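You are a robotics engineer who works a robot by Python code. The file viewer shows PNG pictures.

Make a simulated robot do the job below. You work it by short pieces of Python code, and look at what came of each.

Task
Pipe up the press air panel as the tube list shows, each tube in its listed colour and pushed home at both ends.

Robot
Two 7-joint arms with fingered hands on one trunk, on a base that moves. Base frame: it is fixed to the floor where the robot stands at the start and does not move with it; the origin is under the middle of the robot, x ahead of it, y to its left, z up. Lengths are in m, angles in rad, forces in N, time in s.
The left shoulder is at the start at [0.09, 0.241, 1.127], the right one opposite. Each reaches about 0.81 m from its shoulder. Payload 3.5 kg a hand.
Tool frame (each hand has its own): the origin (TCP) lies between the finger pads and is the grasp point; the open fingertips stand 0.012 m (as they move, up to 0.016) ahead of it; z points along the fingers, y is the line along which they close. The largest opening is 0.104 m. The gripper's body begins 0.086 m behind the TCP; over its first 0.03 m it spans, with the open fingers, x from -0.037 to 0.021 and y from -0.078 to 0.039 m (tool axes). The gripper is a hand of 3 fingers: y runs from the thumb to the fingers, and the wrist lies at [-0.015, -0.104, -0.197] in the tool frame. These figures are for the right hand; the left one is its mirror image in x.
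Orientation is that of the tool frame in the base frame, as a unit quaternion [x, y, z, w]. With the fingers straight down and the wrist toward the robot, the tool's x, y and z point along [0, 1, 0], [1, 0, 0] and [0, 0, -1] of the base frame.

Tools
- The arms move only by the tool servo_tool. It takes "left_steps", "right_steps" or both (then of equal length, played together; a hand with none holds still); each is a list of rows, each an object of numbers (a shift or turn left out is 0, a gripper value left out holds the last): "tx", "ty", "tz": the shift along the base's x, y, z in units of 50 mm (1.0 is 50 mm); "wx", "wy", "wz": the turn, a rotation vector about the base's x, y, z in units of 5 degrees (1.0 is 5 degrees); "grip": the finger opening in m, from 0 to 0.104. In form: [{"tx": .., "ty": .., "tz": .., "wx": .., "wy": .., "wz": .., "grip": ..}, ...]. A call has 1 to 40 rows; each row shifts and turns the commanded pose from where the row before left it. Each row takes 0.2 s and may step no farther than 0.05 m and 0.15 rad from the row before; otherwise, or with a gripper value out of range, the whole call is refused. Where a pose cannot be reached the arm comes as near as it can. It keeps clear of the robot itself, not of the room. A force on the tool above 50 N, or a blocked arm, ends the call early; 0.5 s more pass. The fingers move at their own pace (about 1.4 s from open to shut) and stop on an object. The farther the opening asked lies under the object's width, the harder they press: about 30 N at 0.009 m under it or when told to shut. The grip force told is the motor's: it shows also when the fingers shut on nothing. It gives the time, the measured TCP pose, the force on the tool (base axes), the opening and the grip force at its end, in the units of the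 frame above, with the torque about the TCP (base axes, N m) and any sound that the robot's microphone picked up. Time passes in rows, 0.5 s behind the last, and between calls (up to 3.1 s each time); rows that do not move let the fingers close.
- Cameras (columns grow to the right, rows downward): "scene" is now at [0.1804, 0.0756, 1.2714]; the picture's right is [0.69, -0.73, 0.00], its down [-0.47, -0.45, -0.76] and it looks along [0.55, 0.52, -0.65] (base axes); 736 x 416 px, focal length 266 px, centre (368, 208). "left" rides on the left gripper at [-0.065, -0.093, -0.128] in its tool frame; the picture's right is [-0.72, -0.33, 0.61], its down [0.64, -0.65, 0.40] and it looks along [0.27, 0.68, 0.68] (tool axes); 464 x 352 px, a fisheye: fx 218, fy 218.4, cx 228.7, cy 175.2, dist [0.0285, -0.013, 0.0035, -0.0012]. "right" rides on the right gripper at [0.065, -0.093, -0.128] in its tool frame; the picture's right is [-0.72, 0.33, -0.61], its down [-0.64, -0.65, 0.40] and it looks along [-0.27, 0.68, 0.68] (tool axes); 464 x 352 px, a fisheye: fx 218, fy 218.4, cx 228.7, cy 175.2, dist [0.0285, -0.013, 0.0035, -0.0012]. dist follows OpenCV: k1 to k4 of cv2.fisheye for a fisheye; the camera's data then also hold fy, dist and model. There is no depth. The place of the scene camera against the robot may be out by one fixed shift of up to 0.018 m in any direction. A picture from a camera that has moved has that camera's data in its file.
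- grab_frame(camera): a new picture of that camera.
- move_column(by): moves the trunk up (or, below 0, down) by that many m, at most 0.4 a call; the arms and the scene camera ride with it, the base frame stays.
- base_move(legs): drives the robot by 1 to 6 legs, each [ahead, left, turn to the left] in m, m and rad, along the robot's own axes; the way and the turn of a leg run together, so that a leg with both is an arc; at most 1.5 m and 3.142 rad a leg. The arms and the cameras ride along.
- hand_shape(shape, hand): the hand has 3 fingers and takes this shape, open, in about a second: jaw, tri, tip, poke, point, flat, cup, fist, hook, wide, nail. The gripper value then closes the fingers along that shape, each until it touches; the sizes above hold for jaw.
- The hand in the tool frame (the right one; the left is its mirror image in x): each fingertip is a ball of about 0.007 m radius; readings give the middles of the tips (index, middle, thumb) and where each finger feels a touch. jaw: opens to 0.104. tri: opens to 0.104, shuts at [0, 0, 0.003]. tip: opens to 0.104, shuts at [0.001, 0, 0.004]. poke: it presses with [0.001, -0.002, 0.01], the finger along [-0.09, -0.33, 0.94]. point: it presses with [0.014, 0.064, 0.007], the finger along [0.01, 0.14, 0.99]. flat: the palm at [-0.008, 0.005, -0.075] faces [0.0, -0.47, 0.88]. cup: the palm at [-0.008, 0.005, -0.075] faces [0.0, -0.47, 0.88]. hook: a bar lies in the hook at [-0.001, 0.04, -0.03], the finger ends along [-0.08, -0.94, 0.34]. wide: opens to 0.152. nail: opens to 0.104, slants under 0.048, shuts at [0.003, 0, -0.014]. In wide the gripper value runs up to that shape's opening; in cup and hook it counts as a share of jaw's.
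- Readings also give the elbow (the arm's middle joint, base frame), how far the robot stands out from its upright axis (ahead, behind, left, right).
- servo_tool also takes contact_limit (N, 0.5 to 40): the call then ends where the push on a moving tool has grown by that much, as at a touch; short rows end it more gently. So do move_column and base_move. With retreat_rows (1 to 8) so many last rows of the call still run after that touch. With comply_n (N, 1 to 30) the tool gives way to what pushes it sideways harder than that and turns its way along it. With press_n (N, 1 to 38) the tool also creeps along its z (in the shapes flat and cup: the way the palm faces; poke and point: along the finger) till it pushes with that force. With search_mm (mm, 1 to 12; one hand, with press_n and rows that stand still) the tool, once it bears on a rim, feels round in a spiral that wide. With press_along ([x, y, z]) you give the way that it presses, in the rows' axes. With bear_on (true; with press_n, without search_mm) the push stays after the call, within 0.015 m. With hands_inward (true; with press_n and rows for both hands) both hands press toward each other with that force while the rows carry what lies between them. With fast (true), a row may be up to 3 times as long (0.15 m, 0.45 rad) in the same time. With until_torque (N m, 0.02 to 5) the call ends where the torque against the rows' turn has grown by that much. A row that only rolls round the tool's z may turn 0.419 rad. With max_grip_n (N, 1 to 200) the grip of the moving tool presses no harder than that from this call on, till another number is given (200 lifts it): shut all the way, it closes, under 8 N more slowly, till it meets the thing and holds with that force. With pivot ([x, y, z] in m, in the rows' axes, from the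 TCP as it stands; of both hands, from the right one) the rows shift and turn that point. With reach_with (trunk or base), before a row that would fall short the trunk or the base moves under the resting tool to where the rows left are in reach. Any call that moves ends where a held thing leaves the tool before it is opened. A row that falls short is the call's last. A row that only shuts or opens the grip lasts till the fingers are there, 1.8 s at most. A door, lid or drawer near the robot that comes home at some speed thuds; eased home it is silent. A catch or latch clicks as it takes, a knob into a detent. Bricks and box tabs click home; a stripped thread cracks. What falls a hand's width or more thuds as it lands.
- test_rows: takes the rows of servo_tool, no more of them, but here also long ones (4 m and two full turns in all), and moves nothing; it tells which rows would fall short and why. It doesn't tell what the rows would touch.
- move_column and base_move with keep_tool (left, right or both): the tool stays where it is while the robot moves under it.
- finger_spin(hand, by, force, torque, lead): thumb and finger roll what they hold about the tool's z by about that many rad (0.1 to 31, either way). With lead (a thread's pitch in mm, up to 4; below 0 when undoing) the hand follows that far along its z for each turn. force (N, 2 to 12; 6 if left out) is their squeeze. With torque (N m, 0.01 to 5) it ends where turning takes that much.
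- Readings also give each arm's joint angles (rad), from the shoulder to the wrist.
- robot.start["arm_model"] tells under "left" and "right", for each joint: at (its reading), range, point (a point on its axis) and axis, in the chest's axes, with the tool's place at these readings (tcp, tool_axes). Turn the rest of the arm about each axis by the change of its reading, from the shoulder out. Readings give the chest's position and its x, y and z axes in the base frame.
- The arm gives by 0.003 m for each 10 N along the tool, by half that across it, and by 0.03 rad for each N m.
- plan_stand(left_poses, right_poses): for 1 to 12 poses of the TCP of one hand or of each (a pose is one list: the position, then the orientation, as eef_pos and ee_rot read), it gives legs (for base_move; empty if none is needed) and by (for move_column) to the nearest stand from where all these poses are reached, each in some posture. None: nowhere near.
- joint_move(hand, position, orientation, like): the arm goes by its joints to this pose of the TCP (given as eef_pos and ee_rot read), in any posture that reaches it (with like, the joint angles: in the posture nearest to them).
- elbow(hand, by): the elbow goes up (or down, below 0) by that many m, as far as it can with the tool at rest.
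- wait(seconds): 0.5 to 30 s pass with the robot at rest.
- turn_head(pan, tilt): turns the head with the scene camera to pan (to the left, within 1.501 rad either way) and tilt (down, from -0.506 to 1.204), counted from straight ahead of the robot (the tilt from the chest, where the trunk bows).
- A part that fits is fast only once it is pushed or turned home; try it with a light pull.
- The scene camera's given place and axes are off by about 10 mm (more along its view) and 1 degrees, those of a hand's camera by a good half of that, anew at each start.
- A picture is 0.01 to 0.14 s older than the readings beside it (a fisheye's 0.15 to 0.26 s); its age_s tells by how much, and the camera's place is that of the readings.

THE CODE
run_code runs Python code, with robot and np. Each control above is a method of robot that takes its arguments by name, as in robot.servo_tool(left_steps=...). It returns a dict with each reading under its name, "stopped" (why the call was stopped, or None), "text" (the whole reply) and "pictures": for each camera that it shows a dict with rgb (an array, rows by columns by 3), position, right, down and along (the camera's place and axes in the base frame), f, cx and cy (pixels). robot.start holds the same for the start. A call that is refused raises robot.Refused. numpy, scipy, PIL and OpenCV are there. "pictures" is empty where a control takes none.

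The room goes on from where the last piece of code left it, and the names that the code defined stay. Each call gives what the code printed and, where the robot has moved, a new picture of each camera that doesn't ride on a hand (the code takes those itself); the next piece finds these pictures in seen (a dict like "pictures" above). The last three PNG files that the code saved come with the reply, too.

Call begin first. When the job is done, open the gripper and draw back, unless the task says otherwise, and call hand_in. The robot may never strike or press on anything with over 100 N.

Request:
begin()

```text
The code runs in /workdir/runs/start0.
time: 0.0
left_eef_pos: [0.3598, 0.4236, 1.0591]
left_ee_rot: [0.707, 0.707, 0.0, 0.0]
left_ft_force: [-0.1, -0.1, -0.6]
left_moment: [0.0, 0.02, 0.01]
left_gripper_width: 0.1037
left_grip_force: 0.1
left_shape: jaw
left_fingertips: [[-0.0062, 0.0581, 0.0033], [0.0108, 0.059, 0.0043], [0.0003, -0.0594, 0.0023]]
left_joint angles: [0.201, 1.187, 0.866, 2.304, 1.461, -1.911, 0.449]
left_elbow: [0.1105, 0.529, 1.0315]
right_eef_pos: [0.4843, 0.0163, 1.0379]
right_ee_rot: [0.707, 0.707, -0.001, 0.0]
right_ft_force: [-0.2, 0.0, -0.8]
right_moment: [-0.01, 0.02, 0.01]
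right_gripper_width: 0.1034
right_grip_force: 0.1
right_shape: jaw
right_fingertips: [[0.0067, 0.0579, 0.0024], [-0.011, 0.0596, 0.0031], [0.0002, -0.0592, 0.002]]
right_joint angles: [1.806, 0.168, -1.246, 1.862, -2.114, 1.902, -1.641]
right_elbow: [0.3915, -0.2658, 1.1494]
trunk travel left (down, up): [-0.225, 0.529]
robot x, y, heading: [0.002, -0.0002, 0.003]
stands out: [0.56, 0.24, 0.598, 0.326]
chest position: [0.0692, -0.0003, 1.131]
chest axes: [[0.9807, 0.0, -0.1953], [0.0, 1.0, 0.0], [0.1953, 0.0, 0.9807]]
head pan, tilt: [0.759, 0.705]
at 0 s; pictures: scene
```

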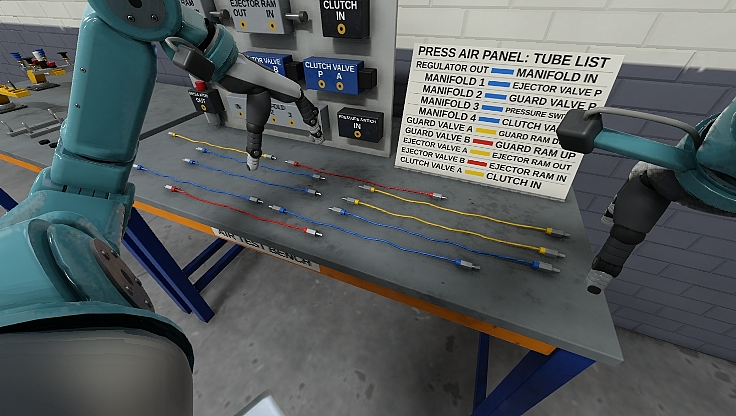

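```python
import numpy as np, cv2, json
from PIL import Image
print({k:(v if k not in('pictures','text') else '') for k,v in robot.start.items()})
for c,p in robot.start['pictures'].items():
    print(c,{k:v for k,v in p.items() if k!='rgb'})
im=robot.start['pictures']['scene']['rgb']
Image.fromarray(im).resize((1472*1,832),Image.LANCZOS).save('a.png')
r=robot.grab_frame(camera='left'); Image.fromarray(r['pictures']['left']['rgb']).resize((928,704),Image.LANCZOS).save('b.png')
print(r['text']); print({k:v for k,v in r['pictures']['left'].items() if k!='rgb'})
r=robot.grab_frame(camera='right'); Image.fromarray(r['pictures']['right']['rgb']).resize((928,704),Image.LANCZOS).save('c.png')
```

```text
{'stopped': None, 'text': '', 'time': 0.0, 'left_eef_pos': [0.3598, 0.4236, 1.0591], 'left_ee_rot': [0.707, 0.707, 0.0, 0.0], 'left_ft_force': [-0.1, -0.1, -0.6], 'left_moment': [0.0, 0.02, 0.01], 'left_gripper_width': 0.1037, 'left_grip_force': 0.1, 'left_shape': 'jaw', 'left_fingertips': [[-0.0062, 0.0581, 0.0033], [0.0108, 0.059, 0.0043], [0.0003, -0.0594, 0.0023]], 'left_joint angles': [0.201, 1.187, 0.866, 2.304, 1.461, -1.911, 0.449], 'left_elbow': [0.1105, 0.529, 1.0315], 'right_eef_pos': [0.4843, 0.0163, 1.0379], 'right_ee_rot': [0.707, 0.707, -0.001, 0.0], 'right_ft_force': [-0.2, 0.0, -0.8], 'right_moment': [-0.01, 0.02, 0.01], 'right_gripper_width': 0.1034, 'right_grip_force': 0.1, 'right_shape': 'jaw', 'right_fingertips': [[0.0067, 0.0579, 0.0024], [-0.011, 0.0596, 0.0031], [0.0002, -0.0592, 0.002]], 'right_joint angles': [1.806, 0.168, -1.246, 1.862, -2.114, 1.902, -1.641], 'right_elbow': [0.3915, -0.2658, 1.1494], 'trunk travel left (down, up)': [-0.225, 0.529], 'robot x, y, heading': [0.002, -0.0002, 0.003], 'stands out': [0.56, 0.24, 0.598, 0.326], 'chest position':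 [0.0692, -0.0003, 1.131], 'chest axes': [[0.9807, 0.0, -0.1953], [0.0, 1.0, 0.0], [0.1953, 0.0, 0.9807]], 'head pan, tilt': [0.759, 0.705], 'pictures': '', 'arm_model': {'left': {'at': [0.20089, 1.18735, 0.86621, 2.30349, 1.46136, -1.91044, 0.4482], 'range': [[-1.15192, 2.96706], [-0.40143, 2.56563], [-2.56563, 2.56563], [0.03491, 2.51327], [-2.86234, 2.86234], [-2.00713, 2.00713], [-3.00197, 3.00197]], 'point': [[0.02, 0.1735, 0.0], [0.02, 0.2405, 0.0], [0.0268, 0.3244, -0.0332], [0.0567, 0.5284, -0.087], [0.096, 0.5173, -0.0027], [0.1561, 0.44, 0.1593], [0.1971, 0.44, 0.1227]], 'axis': [[0.0, -1.0, 0.0], [0.9799, 0.0, 0.1996], [-0.0747, -0.9274, 0.3666], [0.8664, -0.2423, -0.4366], [-0.3171, 0.4084, -0.8559], [-0.2888, -0.9013, -0.3231], [-0.7461, 0.0004, 0.6658]], 'slides': [False, False, False, False, False, False, False], 'tcp': [0.297, 0.4248, -0.0138], 'tool_axes': [[0.0002, 1.0, -0.0003], [0.9808, -0.0002, 0.1951], [0.1951, -0.0003, -0.9808]]}, 'right': {'at': [1.80711, 0.16825, -1.24669, 1.86244, -2.11377, 1.90258, -1.64009], 'range': [[-1.15192, 2.96706], [-0.40143, 2.56563], [-2.56563, 2.56563], [0.03491, 2.51327], [-2.86234, 2.86234], [-2.00713, 2.00713], [-3.00197, 3.00197]], 'point': [[0.02, -0.1735, 0.0], [0.02, -0.2405, 0.0], [0.1067, -0.2557, 0.0209], [0.3114, -0.2642, 0.0796], [0.3207, -0.177, 0.1124], [0.2829, 0.0016, 0.1627], [0.324, 0.0016, 0.1261]], 'axis': [[0.0, -1.0, 0.0], [0.2341, 0.0, -0.9722], [0.9585, -0.1674, 0.2308], [-0.2737, -0.3139, 0.9091], [-0.1992, 0.9432, 0.2657], [-0.6642, 0.0694, -0.7443], [0.7461, -0.0002, -0.6658]], 'slides': [False, False, False, False, False, False, False], 'tcp': [0.4239, 0.0166, -0.0103], 'tool_axes': [[0.0002, 1.0, 0.0], [0.9808, -0.0002, 0.1951], [0.1951, -0.0001, -0.9808]]}}}
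scene {'position': array([0.1804, 0.0756, 1.2714]), 'right': array([ 0.688 , -0.7257,  0.    ]), 'down': array([-0.4703, -0.4458, -0.7616]), 'along': array([ 0.5527,  0.524 , -0.648 ]), 'f': 265.7, 'cx': 368.0, 'cy': 208.0, 'age_s': 0.022}
right {'position': array([0.3906, 0.0822, 1.1683]), 'right': array([ 0.3263, -0.7189,  0.6138]), 'down': array([-0.6529, -0.6411, -0.4036]), 'along': array([ 0.6835, -0.269 , -0.6785]), 'f': 218.0, 'cx': 228.7, 'cy': 175.2, 'fy': 218.4, 'dist': array([ 0.0285, -0.013 ,  0.0035, -0.0012]), 'model': 'fisheye', 'age_s': 0.17}
left {'position': array([0.2657, 0.3594, 1.1888]), 'right': array([-0.3268, -0.7199, -0.6123]), 'down': array([-0.6523,  0.6406, -0.4051]), 'along': array([ 0.6839,  0.2671, -0.6789]), 'f': 218.0, 'cx': 228.7, 'cy': 175.2, 'fy': 218.4, 'dist': array([ 0.0285, -0.013 ,  0.0035, -0.0012]), 'model': 'fisheye', 'age_s': 0.185}
taken
{'position': array([0.2657, 0.3594, 1.1888]), 'right': array([-0.3268, -0.7199, -0.6123]), 'down': array([-0.6523,  0.6406, -0.4051]), 'along': array([ 0.6839,  0.2671, -0.6789]), 'f': 218.0, 'cx': 228.7, 'cy': 175.2, 'fy': 218.4, 'dist': array([ 0.0285, -0.013 ,  0.0035, -0.0012]), 'model': 'fisheye', 'age_s': 0.185}
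at 0 s; pictures: a.png, b.png, c.png
```

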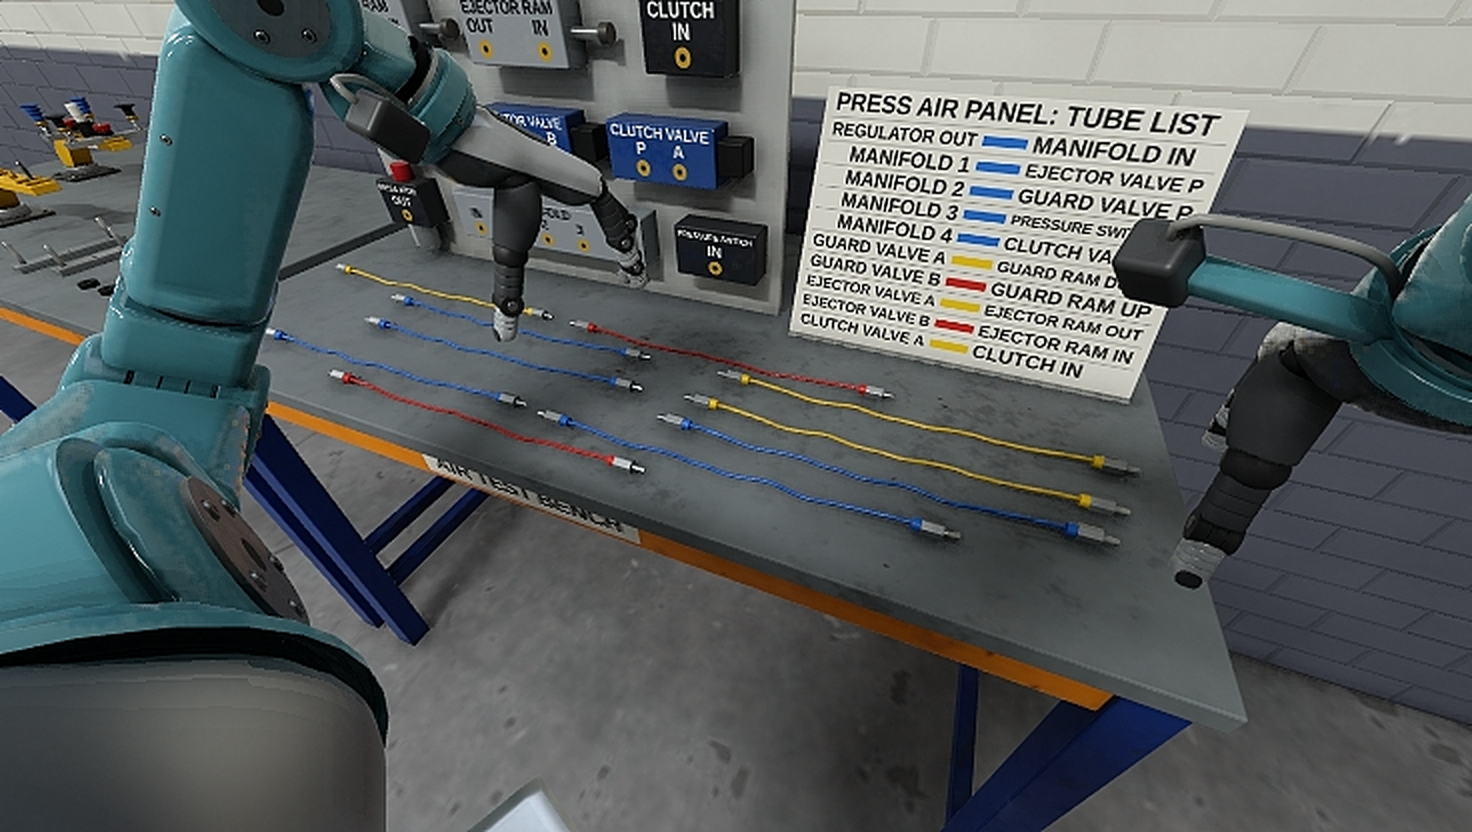

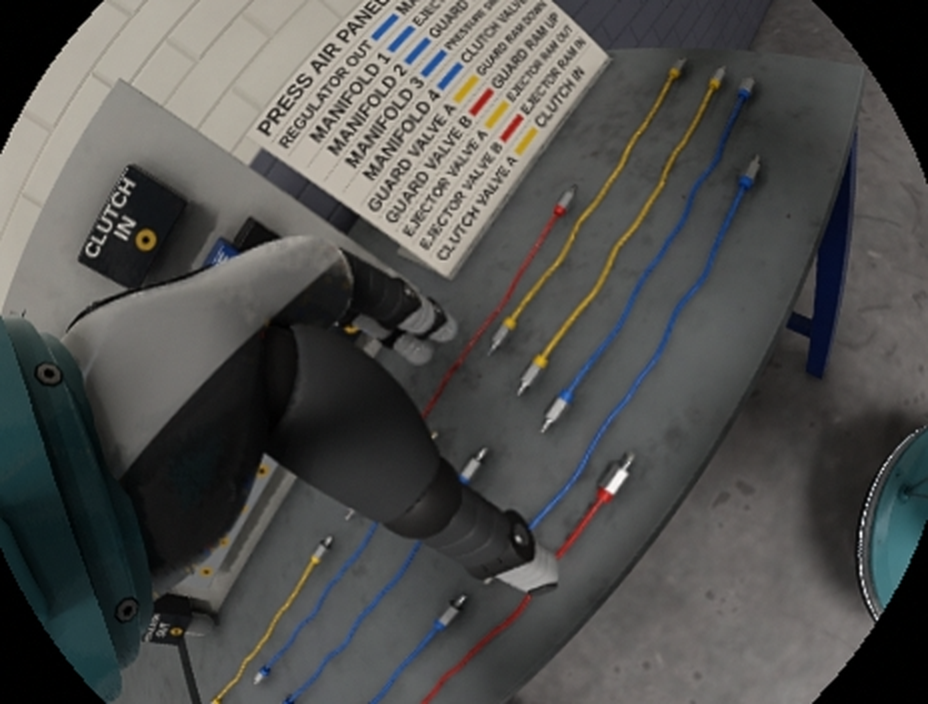

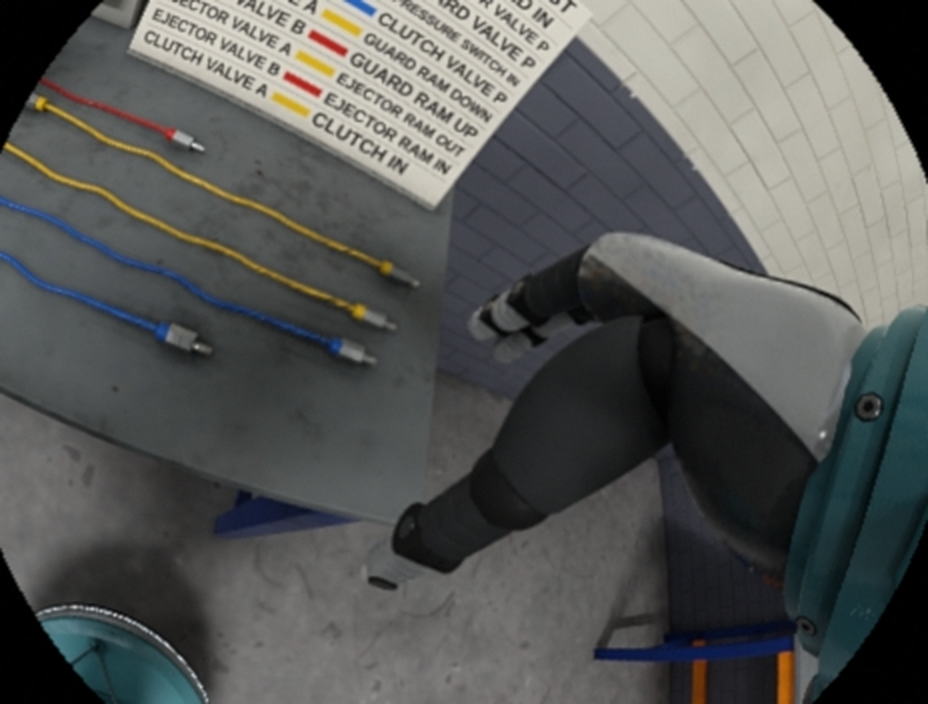

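```python
from scipy.spatial.transform import Rotation as Rot
np.set_printoptions(precision=4,suppress=True,linewidth=150)
def camR(p): return np.array([p['right'],p['down'],p['along']]).T
def ray(p,u,v):
    if p.get('model')=='fisheye':
        K=np.array([[p['f'],0,p['cx']],[0,p['fy'],p['cy']],[0,0,1.]])
        x=(u-p['cx'])/p['f']; y=(v-p['cy'])/p['fy']; rd=np.hypot(x,y); k=p['dist']; th=rd
        for _ in range(20):
            th=rd/(1+k[0]*th**2+k[1]*th**4+k[2]*th**6+k[3]*th**8)
        d=np.array([np.sin(th)*x/max(rd,1e-9),np.sin(th)*y/max(rd,1e-9),np.cos(th)])
    else:
        d=np.array([(u-p['cx'])/p['f'],(v-p['cy'])/p['f'],1.])
    d=camR(p)@d
    return np.array(p['position']),d/np.linalg.norm(d)
def proj(p,X):
    X=np.asarray(X,float)
    c=(X-np.array(p['position']))@camR(p)
    if p.get('model')=='fisheye':
        r=np.hypot(c[...,0],c[...,1]); th=np.arctan2(r,c[...,2]); k=p['dist']
        rd=th*(1+k[0]*th**2+k[1]*th**4+k[2]*th**6+k[3]*th**8)
        return np.stack([p['cx']+p['f']*rd*c[...,0]/np.maximum(r,1e-9),p['cy']+p['fy']*rd*c[...,1]/np.maximum(r,1e-9)],-1)
    return np.stack([p['cx']+p['f']*c[...,0]/c[...,2],p['cy']+p['f']*c[...,1]/c[...,2]],-1)
def onplane(p,u,v,val,ax=2):
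    o,d=ray(p,u,v); return o+d*(val-o[ax])/d[ax]
def tri(rays):
    A=np.zeros((3,3));b=np.zeros(3)
    for o,d in rays:
        M=np.eye(3)-np.outer(d,d);A+=M;b+=M@o
    X=np.linalg.solve(A,b)
    return X,[float(np.linalg.norm((np.eye(3)-np.outer(d,d))@(X-o))) for o,d in rays]
def grab(c): return robot.grab_frame(camera=c)['pictures'][c]
def save(p,name,s=2,box=None):
    im=Image.fromarray(p['rgb'] if isinstance(p,dict) else p)
    if box: im=im.crop(box)
    im.resize((int(im.width*s),int(im.height*s)),Image.LANCZOS).save(name)
S0=robot.start['pictures']['scene']; L0=grab('left'); R0=grab('right')
print(tri([ray(S0,932/2,529/2),ray(L0,750/2,172/2),ray(R0,182/2,338/2)]))
print(tri([ray(S0,626/2,465/2),ray(L0,618/2,477/2)]))
print(tri([ray(S0,874/2,391/2),ray(L0,566/2,200/2),ray(R0,183/2,140/2)]))
print('clutch in',tri([ray(S0,683/2,58/2),ray(L0,146/2,240/2)]))
print('reg out',tri([ray(S0,407/2,214/2),ray(L0,175/2,631/2)]))
for uv in [(1246,720),(1143,375),(270,395),(790,330),(1130,402),(780,315),(450,250)]:
    print(uv,onplane(S0,uv[0]/2,uv[1]/2,0.85))
```

```text
(array([0.5074, 0.1514, 0.8851]), [0.007537539381748339, 0.010151512350800336, 0.002727621817214973])
(array([0.3698, 0.4102, 0.8918]), [0.004210207916627693, 0.004210207916627719])
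(array([0.6377, 0.2914, 0.8905]), [0.007730552104924315, 0.00778945942189929, 0.002120650041788096])
clutch in (array([0.6351, 0.5819, 1.1891]), [0.006154390533785092, 0.006154390533785407])
reg out (array([0.3391, 0.6501, 1.0916]), [0.005023444352685897, 0.005023444352685895])
(1246, 720) [ 0.5475 -0.0906  0.85  ]
(1143, 375) [0.9785 0.0774 0.85  ]
(270, 395) [0.1585 0.879  0.85  ]
(790, 330) [0.7415 0.4951 0.85  ]
(1130, 402) [0.902 0.074 0.85 ]
(780, 315) [0.7658 0.535  0.85  ]
(450, 250) [0.5188 1.1585 0.85  ]
at 0 s; pictures: none, as the robot has not moved
```

```python
for uv in [(1246,720),(1143,375),(270,395),(790,330),(1130,402),(780,315),(450,250),(1,300)]:
    print(uv,onplane(S0,uv[0]/2,uv[1]/2,0.882))
tubes={'y1':[(340,267),(545,316)],'b1':[(395,297),(645,356)],'b2':[(368,320),(638,387)],'b3':[(268,331),(522,403)],'r1':[(333,373),(644,469)],'r2':[(572,322),(890,395)],'y2':[(720,373),(1137,473)],'y3':[(687,397),(1128,511)],'b4':[(658,416),(1118,542)],'b5':[(538,413),(958,537)]}
for k,(a,b) in tubes.items():
    A=onplane(S0,a[0]/2,a[1]/2,0.888);B=onplane(S0,b[0]/2,b[1]/2,0.888)
    print(k,A,B,np.linalg.norm(A-B),np.degrees(np.arctan2(*(A-B)[1::-1])))
r=robot.turn_head(pan=1.0,tilt=0.35)
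print(r['text'])
```

```text
(1246, 720) [ 0.5196 -0.078   0.882 ]
(1143, 375) [0.9179 0.0773 0.882 ]
(270, 395) [0.1602 0.818  0.882 ]
(790, 330) [0.6989 0.4633 0.882 ]
(1130, 402) [0.8472 0.0742 0.882 ]
(780, 315) [0.7213 0.5001 0.882 ]
(450, 250) [0.4931 1.0763 0.882 ]
(1, 300) [-0.059   1.3891  0.882 ]
y1 [0.3321 1.1256 0.888 ] [0.4797 0.7356 0.888 ] 0.417000756388115 110.72662901388921
b1 [0.3543 0.9505 0.888 ] [0.5133 0.5522 0.888 ] 0.4288819791115567 111.76450146458387
b2 [0.3015 0.9072 0.888 ] [0.4658 0.5069 0.888 ] 0.4327433103940354 112.3189308174803
b3 [0.1964 0.9751 0.888 ] [0.3553 0.5795 0.888 ] 0.4262937283651481 111.88275303094984
r1 [0.2255 0.8017 0.888 ] [0.3852 0.3961 0.888 ] 0.4358578849141253 111.48976753880648
r2 [0.4968 0.6932 0.888 ] [0.6586 0.2812 0.888 ] 0.44266346307129156 111.43983381515272
y2 [0.5531 0.4561 0.888 ] [0.7171 0.0381 0.888 ] 0.449032917932387 111.416671987875
y3 [0.493  0.4504 0.888 ] [0.6577 0.0311 0.888 ] 0.45050188301821414 111.44506602428379
b4 [0.4477 0.4487 0.888 ] [0.6134 0.0278 0.888 ] 0.45234513709021806 111.4923596585246
b5 [0.3585 0.5503 0.888 ] [0.5225 0.1313 0.888 ] 0.44993770586766374 111.38385084358552
time: 1.2
left_eef_pos: [0.3598, 0.4236, 1.0591]
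left_ee_rot: [0.707, 0.707, 0.0, 0.0]
left_ft_force: [0.3, -0.1, 0.0]
left_moment: [-0.01, 0.01, 0.02]
left_gripper_width: 0.1037
left_grip_force: 0.1
left_shape: jaw
left_fingertips: [[-0.0062, 0.0581, 0.0033], [0.0108, 0.059, 0.0043], [0.0003, -0.0594, 0.0023]]
left_joint angles: [0.201, 1.187, 0.866, 2.304, 1.461, -1.911, 0.449]
left_elbow: [0.1105, 0.529, 1.0315]
right_eef_pos: [0.4843, 0.0163, 1.0379]
right_ee_rot: [0.707, 0.707, -0.001, 0.0]
right_ft_force: [0.6, -0.6, 0.8]
right_moment: [0.01, 0.01, 0.03]
right_gripper_width: 0.1034
right_grip_force: 0.1
right_shape: jaw
right_fingertips: [[0.0067, 0.0579, 0.0024], [-0.011, 0.0596, 0.0031], [0.0002, -0.0592, 0.002]]
right_joint angles: [1.806, 0.168, -1.246, 1.862, -2.114, 1.902, -1.641]
right_elbow: [0.3915, -0.2658, 1.1494]
trunk travel left (down, up): [-0.225, 0.529]
robot x, y, heading: [0.002, -0.0002, 0.003]
stands out: [0.56, 0.24, 0.598, 0.326]
chest position: [0.0692, -0.0003, 1.131]
chest axes: [[0.9807, 0.0, -0.1953], [0.0, 1.0, 0.0], [0.1953, 0.0, 0.9807]]
head pan, tilt: [0.998, 0.353]
at 1 s; pictures: scene
```

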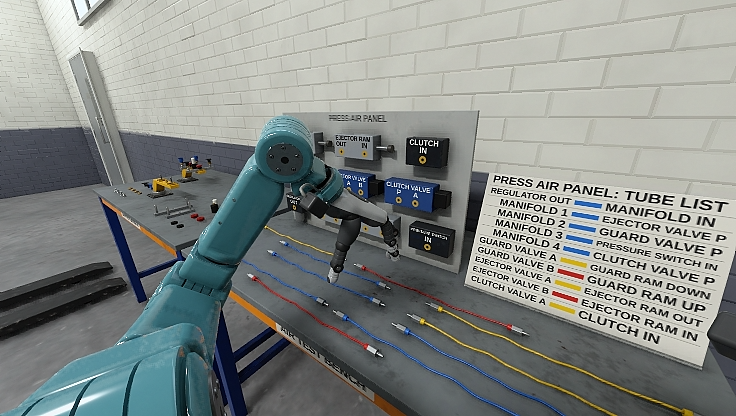

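```python
r=robot.turn_head(pan=1.5,tilt=1.0)
save(grab('scene'),'a.png',1.5)
r=robot.turn_head(pan=0.3,tilt=1.2)
save(grab('scene'),'b.png',1.5)
```

```text
at 4 s; pictures: scene, a.png, b.png
```

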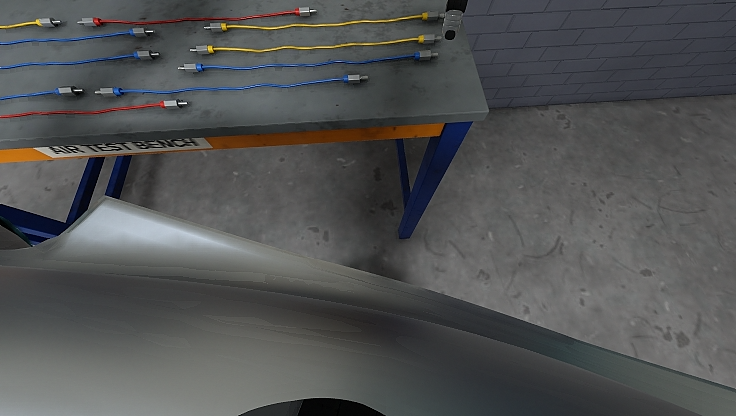

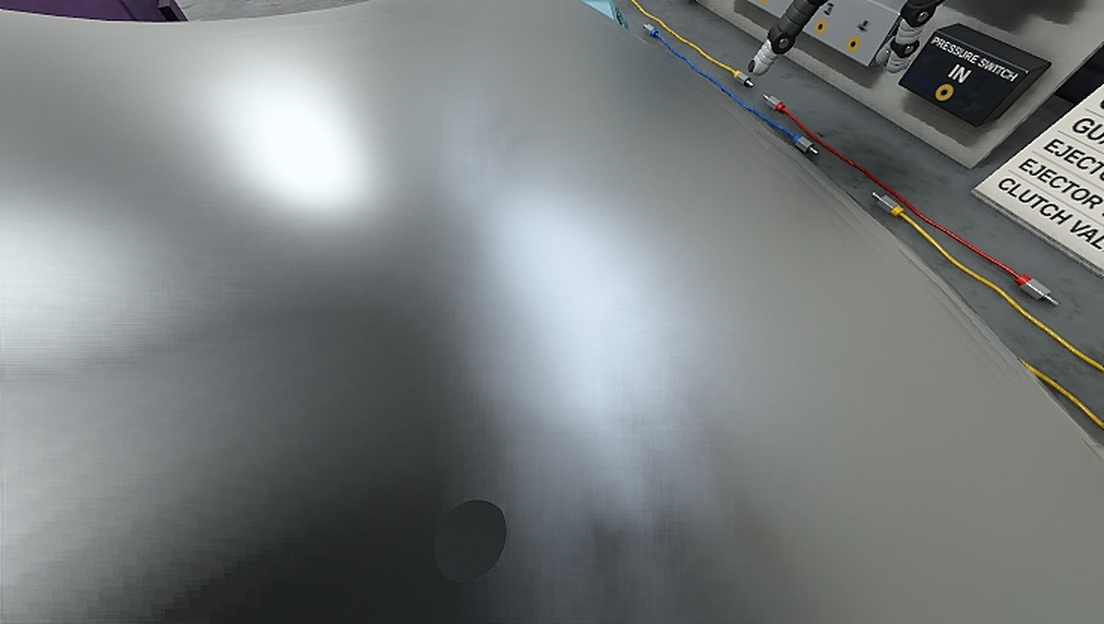

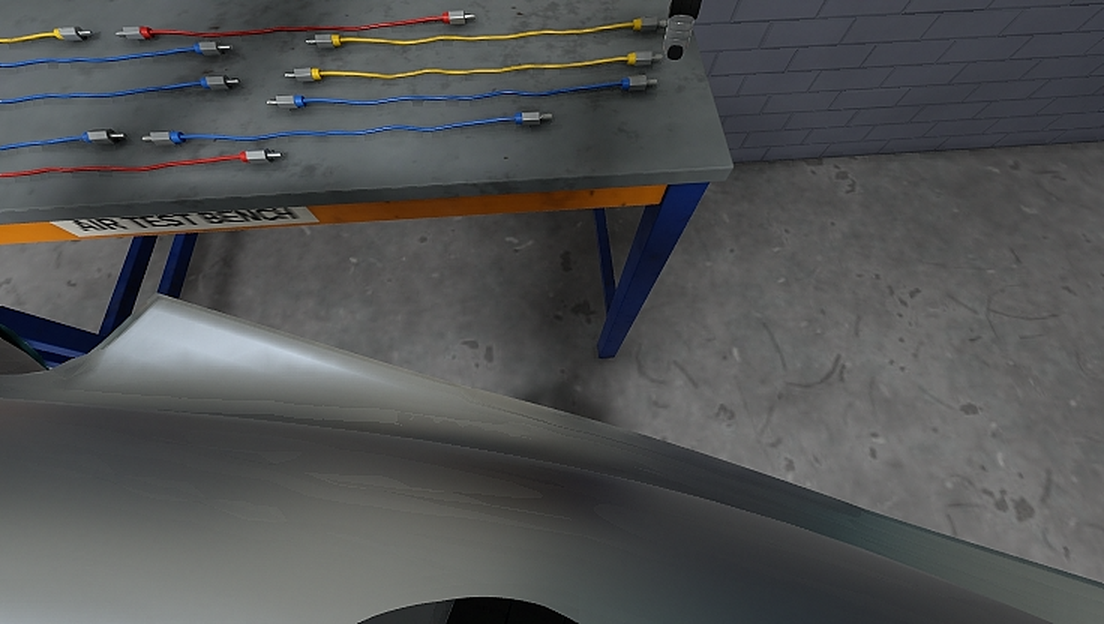

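```python
r=robot.turn_head(pan=1.5,tilt=0.45)
p=grab('scene')
for uv in [(100,300),(200,300),(300,300),(100,400),(200,400)]: print(uv,onplane(p,*uv,0.0))
```

```text
(100, 300) [-1.5515  1.5528  0.    ]
(200, 300) [-0.8968  1.5058  0.    ]
(300, 300) [-0.2422  1.4588  0.    ]
(100, 400) [-1.0467  0.9101  0.    ]
(200, 400) [-0.5965  0.8778  0.    ]
at 6 s; pictures: scene
```

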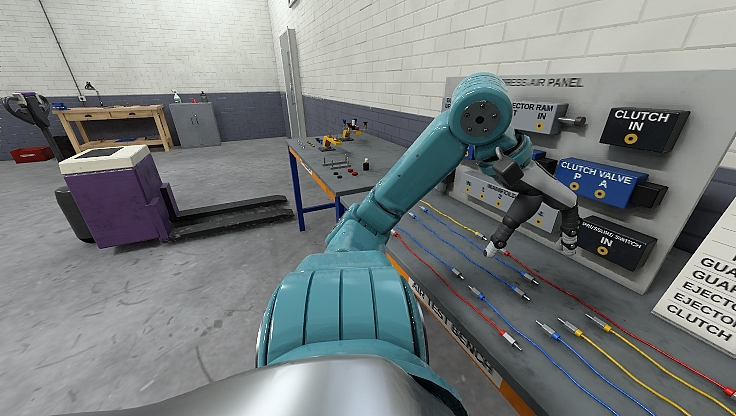

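```python
r=robot.base_move(legs=[[0,0,0.372],[0,0.5,0]])
print(r['text'])
r=robot.turn_head(pan=0,tilt=0.4)
```

```text
time: 10.4
left_eef_pos: [0.0029, 0.9908, 1.0601]
left_ee_rot: [0.567, 0.824, 0.0, 0.0]
left_ft_force: [0.0, -0.2, 0.5]
left_moment: [0.01, -0.01, 0.0]
left_gripper_width: 0.1037
left_grip_force: 0.1
left_shape: jaw
left_fingertips: [[-0.0062, 0.0581, 0.0033], [0.0108, 0.059, 0.0043], [0.0003, -0.0594, 0.0023]]
left_joint angles: [0.201, 1.187, 0.866, 2.304, 1.461, -1.911, 0.449]
left_elbow: [-0.2663, 0.9949, 1.0336]
right_eef_pos: [0.2665, 0.6538, 1.0378]
right_ee_rot: [0.567, 0.824, 0.0, 0.0]
right_ft_force: [0.0, -0.9, -0.1]
right_moment: [-0.04, -0.02, 0.01]
right_gripper_width: 0.1034
right_grip_force: 0.0
right_shape: jaw
right_fingertips: [[0.0067, 0.0579, 0.0024], [-0.011, 0.0596, 0.0031], [0.0002, -0.0592, 0.002]]
right_joint angles: [1.806, 0.168, -1.246, 1.862, -2.114, 1.902, -1.641]
right_elbow: [0.2791, 0.3571, 1.1485]
trunk travel left (down, up): [-0.225, 0.529]
robot x, y, heading: [-0.1771, 0.4655, 0.36]
stands out: [0.56, 0.24, 0.598, 0.326]
chest position: [-0.1153, 0.4901, 1.1312]
chest axes: [[0.9163, 0.3496, -0.1953], [-0.3564, 0.9343, 0.0004], [0.1826, 0.0692, 0.9807]]
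head pan, tilt: [1.499, 0.449]
at 12 s; pictures: scene
```

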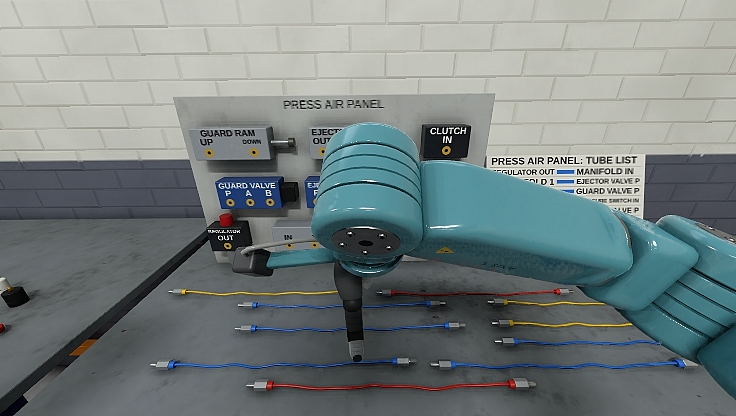

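```python
TH=np.radians(21.5)
RB=Rot.from_euler('z',TH).as_matrix()   # bench->base
def toB(w): return np.asarray(w,float)@RB.T
def toW(b): return np.asarray(b,float)@RB
last={}
def upd(r):
    global last
    if 'left_eef_pos' in r: last=r
    return r
def state(): return upd(robot.wait(seconds=0.5))
def pose(h,r=None):
    r=r or last
    return toW(r[h+'_eef_pos']), RB.T@Rot.from_quat(r[h+'_ee_rot']).as_matrix()
def camW(p):
    q=dict(p)
    for k in('position','right','down','along'): q[k]=toW(p[k])
    return q
def grabW(c): return camW(grab(c))
def mkrows(p0,R0,p1,R1,step=0.03,astep=0.12,grip=None,n=None):
    dp=toB(np.asarray(p1)-p0); dw=toB(Rot.from_matrix(R1@R0.T).as_rotvec())
    n=n or max(1,int(np.ceil(max(np.linalg.norm(dp)/step,np.linalg.norm(dw)/astep))))
    row=dict(zip(['tx','ty','tz','wx','wy','wz'],[float(x) for x in list(dp/n/0.05)+list(dw/n/np.radians(5))]))
    if grip is not None: row['grip']=float(grip)
    return [dict(row) for _ in range(n)]
def brief(r,h):
    p,R=pose(h,r)
    print(h,'t',r['time'],'pos',p,'F',toW(r[h+'_ft_force']).round(1),'w',r[h+'_gripper_width'],'gf',r[h+'_grip_force'],'stop',r['stopped'])
def servo(h,rows,**kw):
    r=robot.servo_tool(**{h+'_steps':rows},**kw); return upd(r)
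def goto(h,p1,R1=None,step=0.03,astep=0.12,grip=None,quiet=False,**kw):
    p0,R0=pose(h)
    if R1 is None: R1=R0
    rows=mkrows(p0,R0,p1,R1,step,astep,grip)
    for i in range(0,len(rows),40):
        r=servo(h,rows[i:i+40],**kw)
        if r['stopped']: break
    if not quiet:
        brief(r,h); p,R=pose(h); 
        e=np.linalg.norm(p-p1); a=np.degrees(Rot.from_matrix(R@R1.T).magnitude())
        if e>0.003 or a>1.5: print('  !! err',round(e,4),round(a,1))
    return r
DOWN=np.array([[0,1,0],[1,0,0],[0,0,-1.]]).T
state()
print(pose('right'),pose('left'))
r=goto('right',[0.42,0.10,1.08],DOWN)
print(r['text'])
```

```text
(array([0.4875, 0.5118, 1.0381]), array([[ 0.0098,  1.    ,  0.    ],
       [ 1.    , -0.0098,  0.    ],
       [ 0.    ,  0.    , -1.    ]])) (array([0.3667, 0.9206, 1.0598]), array([[ 0.0098,  1.    ,  0.    ],
       [ 1.    , -0.0098,  0.    ],
       [ 0.    ,  0.    , -1.    ]]))
right t 16.2 pos [0.4199 0.0993 1.0797] F [-0.6 -0.2 -0.4] w 0.1034 gf 0.0 stop None
time: 16.2
left_eef_pos: [0.0038, 0.9909, 1.0598]
left_ee_rot: [0.567, 0.824, 0.0, 0.0]
left_ft_force: [0.1, -0.9, 0.1]
left_moment: [0.0, 0.05, 0.0]
left_gripper_width: 0.1037
left_grip_force: 0.0
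left_shape: jaw
left_fingertips: [[-0.0062, 0.0581, 0.0033], [0.0108, 0.059, 0.0043], [0.0003, -0.0594, 0.0023]]
left_joint angles: [0.202, 1.189, 0.867, 2.302, 1.463, -1.911, 0.449]
left_elbow: [-0.2668, 1.0004, 1.0393]
right_eef_pos: [0.3543, 0.2463, 1.0797]
right_ee_rot: [0.563, 0.826, 0.002, -0.001]
right_ft_force: [-0.5, -0.4, -0.4]
right_moment: [-0.01, 0.03, 0.01]
right_gripper_width: 0.1034
right_grip_force: 0.0
right_shape: jaw
right_fingertips: [[0.0067, 0.0579, 0.0024], [-0.011, 0.0596, 0.0031], [0.0002, -0.0592, 0.002]]
right_joint angles: [1.929, 1.59, -1.148, 2.175, -1.592, 1.508, -2.562]
right_elbow: [0.1133, -0.0032, 1.1424]
right joints allow a turn about the tool's z of: [0.873, -0.349]
trunk travel left (down, up): [-0.225, 0.529]
robot x, y, heading: [-0.1773, 0.466, 0.36]
stands out: [0.496, 0.24, 0.598, 0.607]
chest position: [-0.115, 0.492, 1.1308]
chest axes: [[0.9162, 0.3496, -0.1958], [-0.3565, 0.9343, -0.0001], [0.1829, 0.0699, 0.9806]]
head pan, tilt: [0.0, 0.398]
at 16 s; pictures: scene
```

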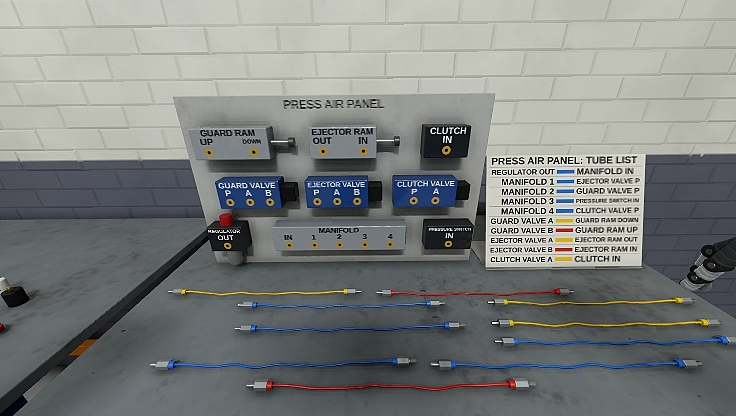

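```python
S1=grabW('scene')
save(S1,'a.png',4,(165,85,505,275))
save(S1,'b.png',4,(140,270,500,410))
save(S1,'c.png',5,(470,140,736,400))
print({k:v for k,v in S1.items() if k!='rgb'})
```

```text
{'position': array([0.2271, 0.4978, 1.3069]), 'right': array([-0.0103, -0.9999,  0.0001]), 'down': array([-0.388 ,  0.0039, -0.9217]), 'along': array([ 0.9216, -0.0095, -0.388 ]), 'f': 265.7, 'cx': 368.0, 'cy': 208.0, 'age_s': 0.016}
at 16 s; pictures: a.png, b.png, c.png
```

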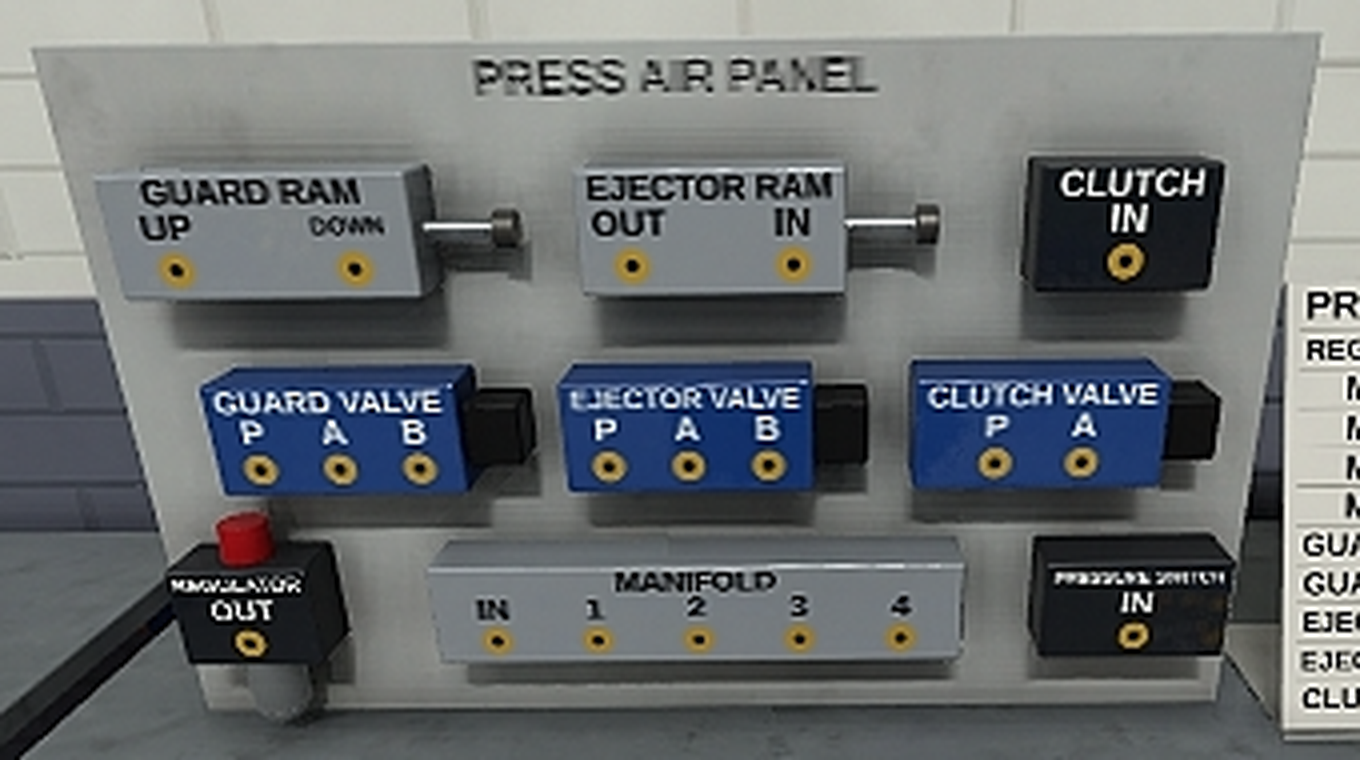

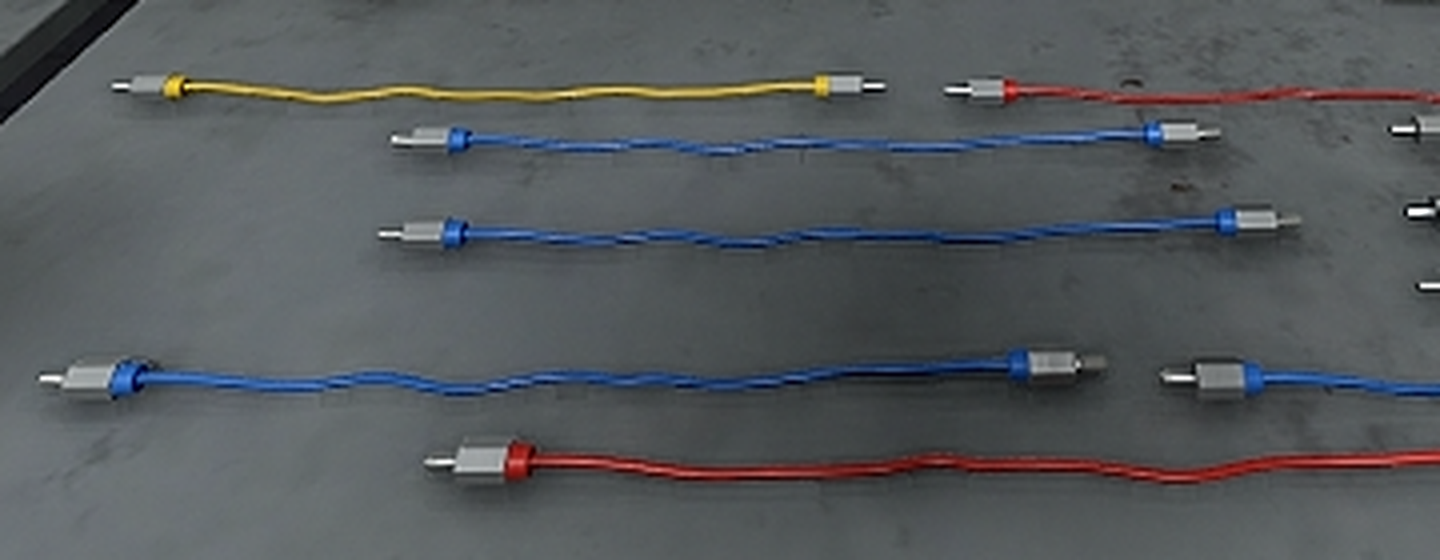

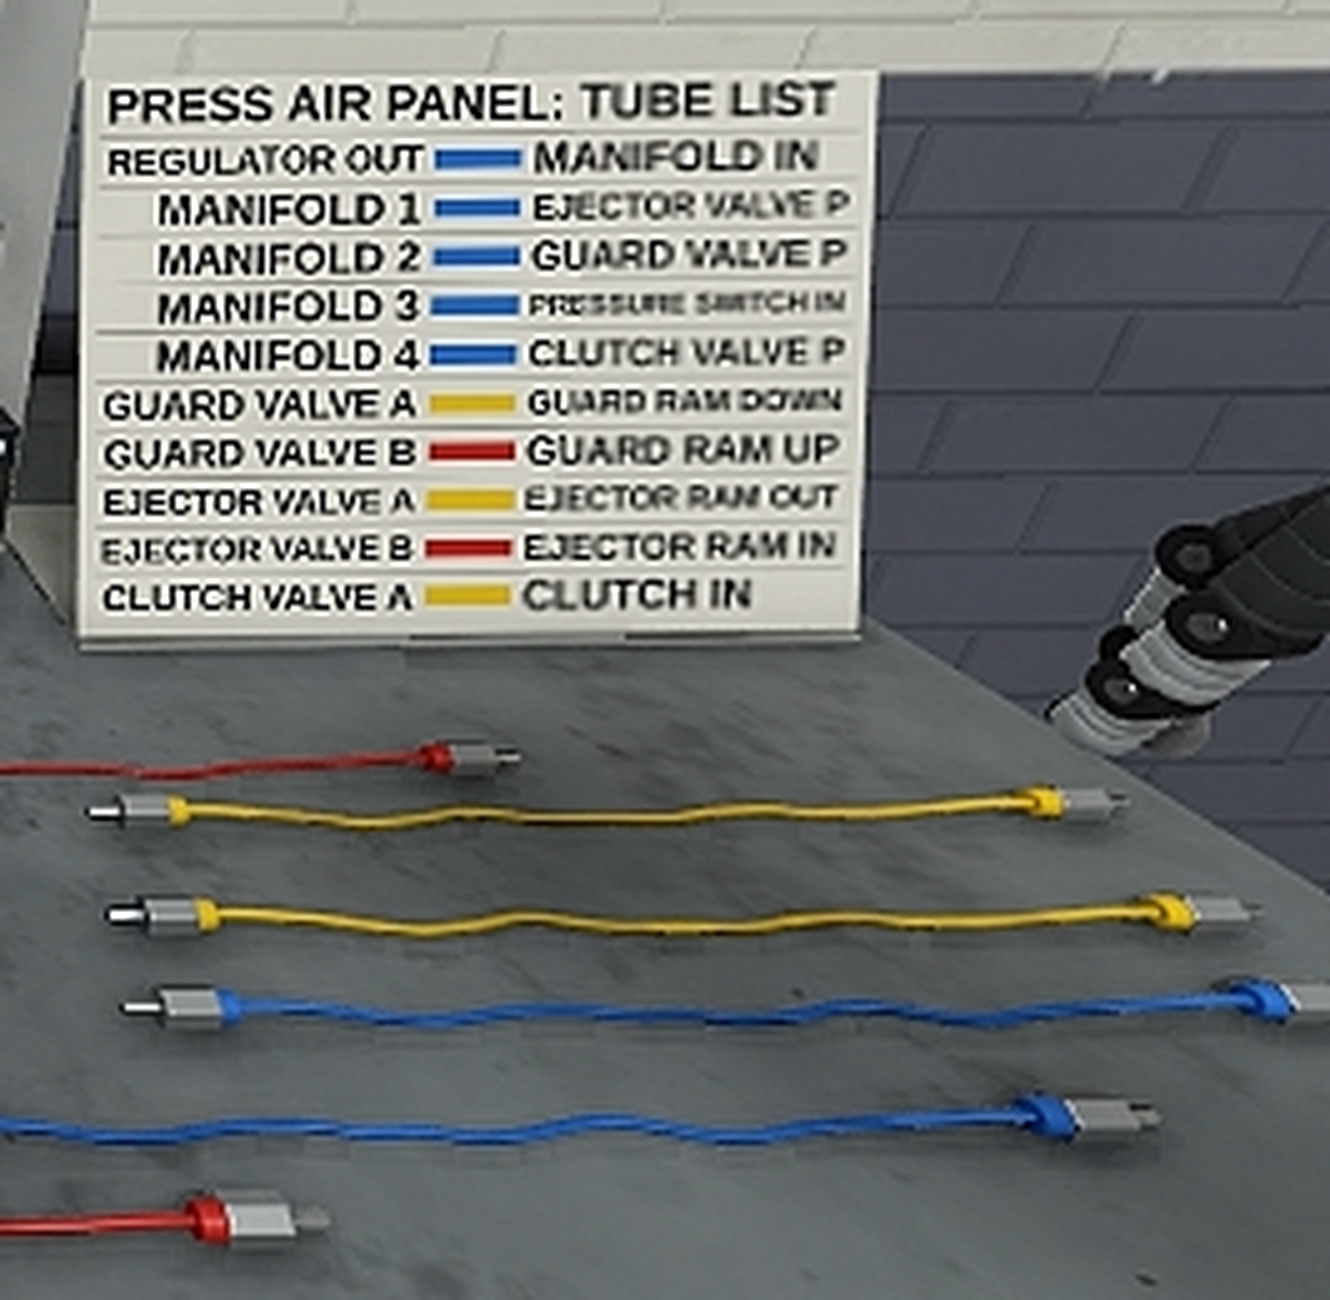

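```python
PX={'GR_UP':(177,270),'GR_DN':(355,268),'ER_OUT':(632,265),'ER_IN':(793,264),'CL_IN':(1125,261),
'GV_P':(260,469),'GV_A':(340,469),'GV_B':(420,468),'EV_P':(609,466),'EV_A':(688,466),'EV_B':(768,465),'CV_P':(995,463),'CV_A':(1081,462),
'REG':(250,643),'M_IN':(497,640),'M1':(598,640),'M2':(699,639),'M3':(799,638),'M4':(900,637),'PS':(1133,635)}
PX={k:(165+u/4-0.5,85+v/4-0.5) for k,(u,v) in PX.items()}
S0w=camW(S0)
for k,uv in {'CL_IN':(683,58),'PS':(714,268),'CV_P':(643,168),'CV_A':(680,172),'REG':(407,214),'ER_OUT':(486,49),'ER_IN':(545,51),'M3':(584,245),'M_IN':(481,228)}.items():
    print(k,tri([ray(S0w,uv[0]/2-.5,uv[1]/2-.5),ray(S1,*PX[k])]))
AM=robot.start['arm_model']
def fk_chest(h,q,allpts=False):
    m=AM[h]; R=np.eye(3); t=np.zeros(3); pts=[];axs=[]
    for i in range(7):
        a=np.array(m['axis'][i]);a=a/np.linalg.norm(a); p=np.array(m['point'][i])
        pts.append(R@p+t);axs.append(R@a)
        Ri=Rot.from_rotvec(a*(q[i]-m['at'][i])).as_matrix()
        t=R@(p-Ri@p)+t; R=R@Ri
    P=R@np.array(m['tcp'])+t; Rt=R@np.array(m['tool_axes']).T
    return (P,Rt,np.array(pts),np.array(axs)) if allpts else (P,Rt)
def chest(r=None):
    r=r or last
    return toW(r['chest position']), RB.T@np.array(r['chest axes']).T
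for h in('left','right'):
    cp,cR=chest(); P,Rt=fk_chest(h,last[h+'_joint angles']); print(cp+cR@P,pose(h)[0]); print(cR@Rt)
```

```text
CL_IN (array([0.8191, 0.3191, 1.1956]), [0.0016527107266018845, 0.0016527107266019088])
PS (array([0.8158, 0.2878, 0.959 ]), [0.0012930043426276816, 0.001293004342627668])
CV_P (array([0.8179, 0.3837, 1.0763]), [0.0014196647779686738, 0.0014196647779683405])
CV_A (array([0.819 , 0.3319, 1.0765]), [0.0012555342789974276, 0.001255534278997623])
REG (array([0.8227, 0.8539, 0.9535]), [0.0003530420207146706, 0.0003530420207146611])
ER_OUT (array([0.8209, 0.5928, 1.1934]), [0.0017582105131833674, 0.0017582105131827355])
ER_IN (array([0.8207, 0.5034, 1.1943]), [0.0012816625557282835, 0.001281662555728165])
M3 (array([0.8214, 0.5013, 0.9554]), [0.0007434572313678535, 0.0007434572313678466])
M_IN (array([0.8218, 0.6956, 0.9539]), [0.0015628521062500684, 0.0015628521062499724])
[0.3663 0.9218 1.0598] [0.3667 0.9206 1.0598]
[[ 0.0102  1.     -0.0004]
 [ 1.     -0.0102 -0.001 ]
 [-0.001  -0.0004 -1.    ]]
[0.4189 0.1007 1.0806] [0.4199 0.0993 1.0797]
[[-0.0011  1.      0.002 ]
 [ 1.      0.0011  0.0026]
 [ 0.0027  0.002  -1.    ]]
at 16 s; pictures: none, as the robot has not moved
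```

```python
from scipy.optimize import least_squares
def Rins(h,t,yaw=0.,roll=0.):
    t=np.radians(t); z=np.array([np.sin(t),0,-np.cos(t)]); y=np.array([0,1. if h=='right' else -1.,0]); x=np.cross(y,z)
    return Rot.from_euler('z',yaw,degrees=True).as_matrix()@Rot.from_euler('x',roll,degrees=True).as_matrix()@np.array([x,y,z]).T
def fkfast(h,q):
    m=AM[h]; R=np.eye(3); t=np.zeros(3); pts=[];axs=[]
    for i in range(7):
        a=_AX[h][i]; p=_PT[h][i]; pts.append(R@p+t);axs.append(R@a)
        th=q[i]-m['at'][i]; K=_K[h][i]; Ri=np.eye(3)+np.sin(th)*K+(1-np.cos(th))*K@K
        t=R@(p-Ri@p)+t; R=R@Ri
    return R@np.array(m['tcp'])+t, R@np.array(m['tool_axes']).T,np.array(pts),np.array(axs)
_AX={h:[np.array(a)/np.linalg.norm(a) for a in AM[h]['axis']] for h in AM}
_PT={h:[np.array(a) for a in AM[h]['point']] for h in AM}
_K={h:[np.array([[0,-a[2],a[1]],[a[2],0,-a[0]],[-a[1],a[0],0]]) for a in _AX[h]] for h in AM}
def ik(h,P,R,ch,q0,iters=80,center=0.02):
    cp,cR=ch; Pc=cR.T@(np.asarray(P)-cp); Rc=cR.T@R
    rng=np.array(AM[h]['range']); mid=rng.mean(1); half=(rng[:,1]-rng[:,0])/2; q=np.array(q0,float)
    for it in range(iters):
        p,Rt,pts,axs=fkfast(h,q)
        e=np.r_[Pc-p,0.3*Rot.from_matrix(Rc@Rt.T).as_rotvec()]
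        J=np.vstack([np.cross(axs,p-pts).T,0.3*axs.T])
        Ji=J.T@np.linalg.inv(J@J.T+1e-4*np.eye(6))
        dq=Ji@e
        if it<iters-10: 
            x=(q-mid)/half
            dq+=(np.eye(7)-Ji@J)@(-center*10*x**5)
        s=np.abs(dq).max()
        if s>0.3:dq*=0.3/s
        q=np.clip(q+dq,rng[:,0],rng[:,1])
    p,Rt,pts,axs=fkfast(h,q)
    err=np.linalg.norm(np.r_[Pc-p,0.3*Rot.from_matrix(Rc@Rt.T).as_rotvec()])
    marg=np.minimum(q-rng[:,0],rng[:,1]-q).min()
    return q,err,marg,cp+pts@cR.T
def ikall(h,P,R,ch,n=12,seed=0):
    rg=np.random.default_rng(seed); rng=np.array(AM[h]['range']); out=[]
    for i in range(n):
        q,err,marg,pts=ik(h,P,R,ch,rg.uniform(rng[:,0],rng[:,1]))
        if err<0.002 and not any(np.abs(q-o[0]).max()<0.4 for o in out): out.append((q,marg,pts))
    return sorted(out,key=lambda o:-o[1])
cR0=Rot.from_euler('y',0.1966).as_matrix()
for name,P,R,ch in [('pick far',[0.70,0.3,0.89],Rins('right',40,-90),([0.2,0.5,1.23],cR0)),('pick near',[0.51,0.3,0.89],Rins('right',40,-90),([0.1,0.5,1.23],cR0)),
   ('ins low',[0.79,0.5,0.955],Rins('right',40),([0.2,0.5,1.23],cR0)),('ins top',[0.79,0.5,1.195],Rins('right',40),([0.2,0.5,1.23],cR0))]:
    print(name)
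    for q,m,pts in ikall('right',P,R,(np.array(ch[0]),ch[1])): print('  ',q.round(2),round(m,2),'elbow',pts[3].round(2),'wrist',pts[5].round(2))
```

```text
pick far
   [ 1.77  0.28 -2.18  1.61 -2.38  1.52 -1.77] 0.38 elbow [0.52 0.2  1.21] wrist [0.6  0.42 1.05]
   [ 0.61 -0.04 -0.49  1.61 -0.67 -1.59  0.09] 0.36 elbow [0.36 0.28 0.96] wrist [0.6  0.42 1.05]
   [ 0.7   0.09 -0.65  1.61  2.63  1.68 -2.91] 0.09 elbow [0.38 0.25 0.97] wrist [0.6  0.42 1.05]
   [ 0.5  -0.37 -0.14  1.61  2.16  1.31  2.97] 0.03 elbow [0.33 0.37 0.97] wrist [0.6  0.42 1.05]
pick near
   [ 0.31 -0.09 -0.48  1.97 -0.85 -1.62 -0.04] 0.31 elbow [0.18 0.3  0.93] wrist [0.41 0.42 1.05]
   [ 1.84  0.27 -2.29  1.97 -2.33  1.67 -1.47] 0.27 elbow [0.42 0.2  1.23] wrist [0.41 0.42 1.05]
   [ 0.48  0.16 -0.71  1.97  2.53  1.84 -2.93] 0.07 elbow [0.23 0.23 0.94] wrist [0.41 0.42 1.05]
   [ 0.21 -0.34 -0.3   1.97  2.13  1.39  2.93] 0.06 elbow [0.15 0.37 0.95] wrist [0.41 0.42 1.05]
ins low
   [ 1.2   0.28 -1.02  1.36  0.95 -0.85 -0.95] 0.68 elbow [0.48 0.2  1.08] wrist [0.67 0.4  1.12]
   [ 1.17  0.26 -0.97  1.36 -2.22  0.88  2.16] 0.65 elbow [0.47 0.2  1.07] wrist [0.67 0.4  1.12]
   [ 2.    0.17 -2.37  1.36 -2.5   0.05 -2.65] 0.2 elbow [0.52 0.23 1.27] wrist [0.67 0.4  1.12]
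   [ 2.02  0.15 -2.41  1.36  0.03 -0.04  1.14] 0.16 elbow [0.52 0.23 1.28] wrist [0.67 0.4  1.12]
ins top
   [ 1.9   0.34 -1.34  1.33  1.49 -0.97 -0.78] 0.74 elbow [0.51 0.19 1.27] wrist [0.67 0.4  1.36]
   [ 1.77  0.29 -1.11  1.33 -1.81  1.11  2.34] 0.66 elbow [0.52 0.2  1.24] wrist [0.67 0.4  1.36]
at 16 s; pictures: none, as the robot has not moved
```

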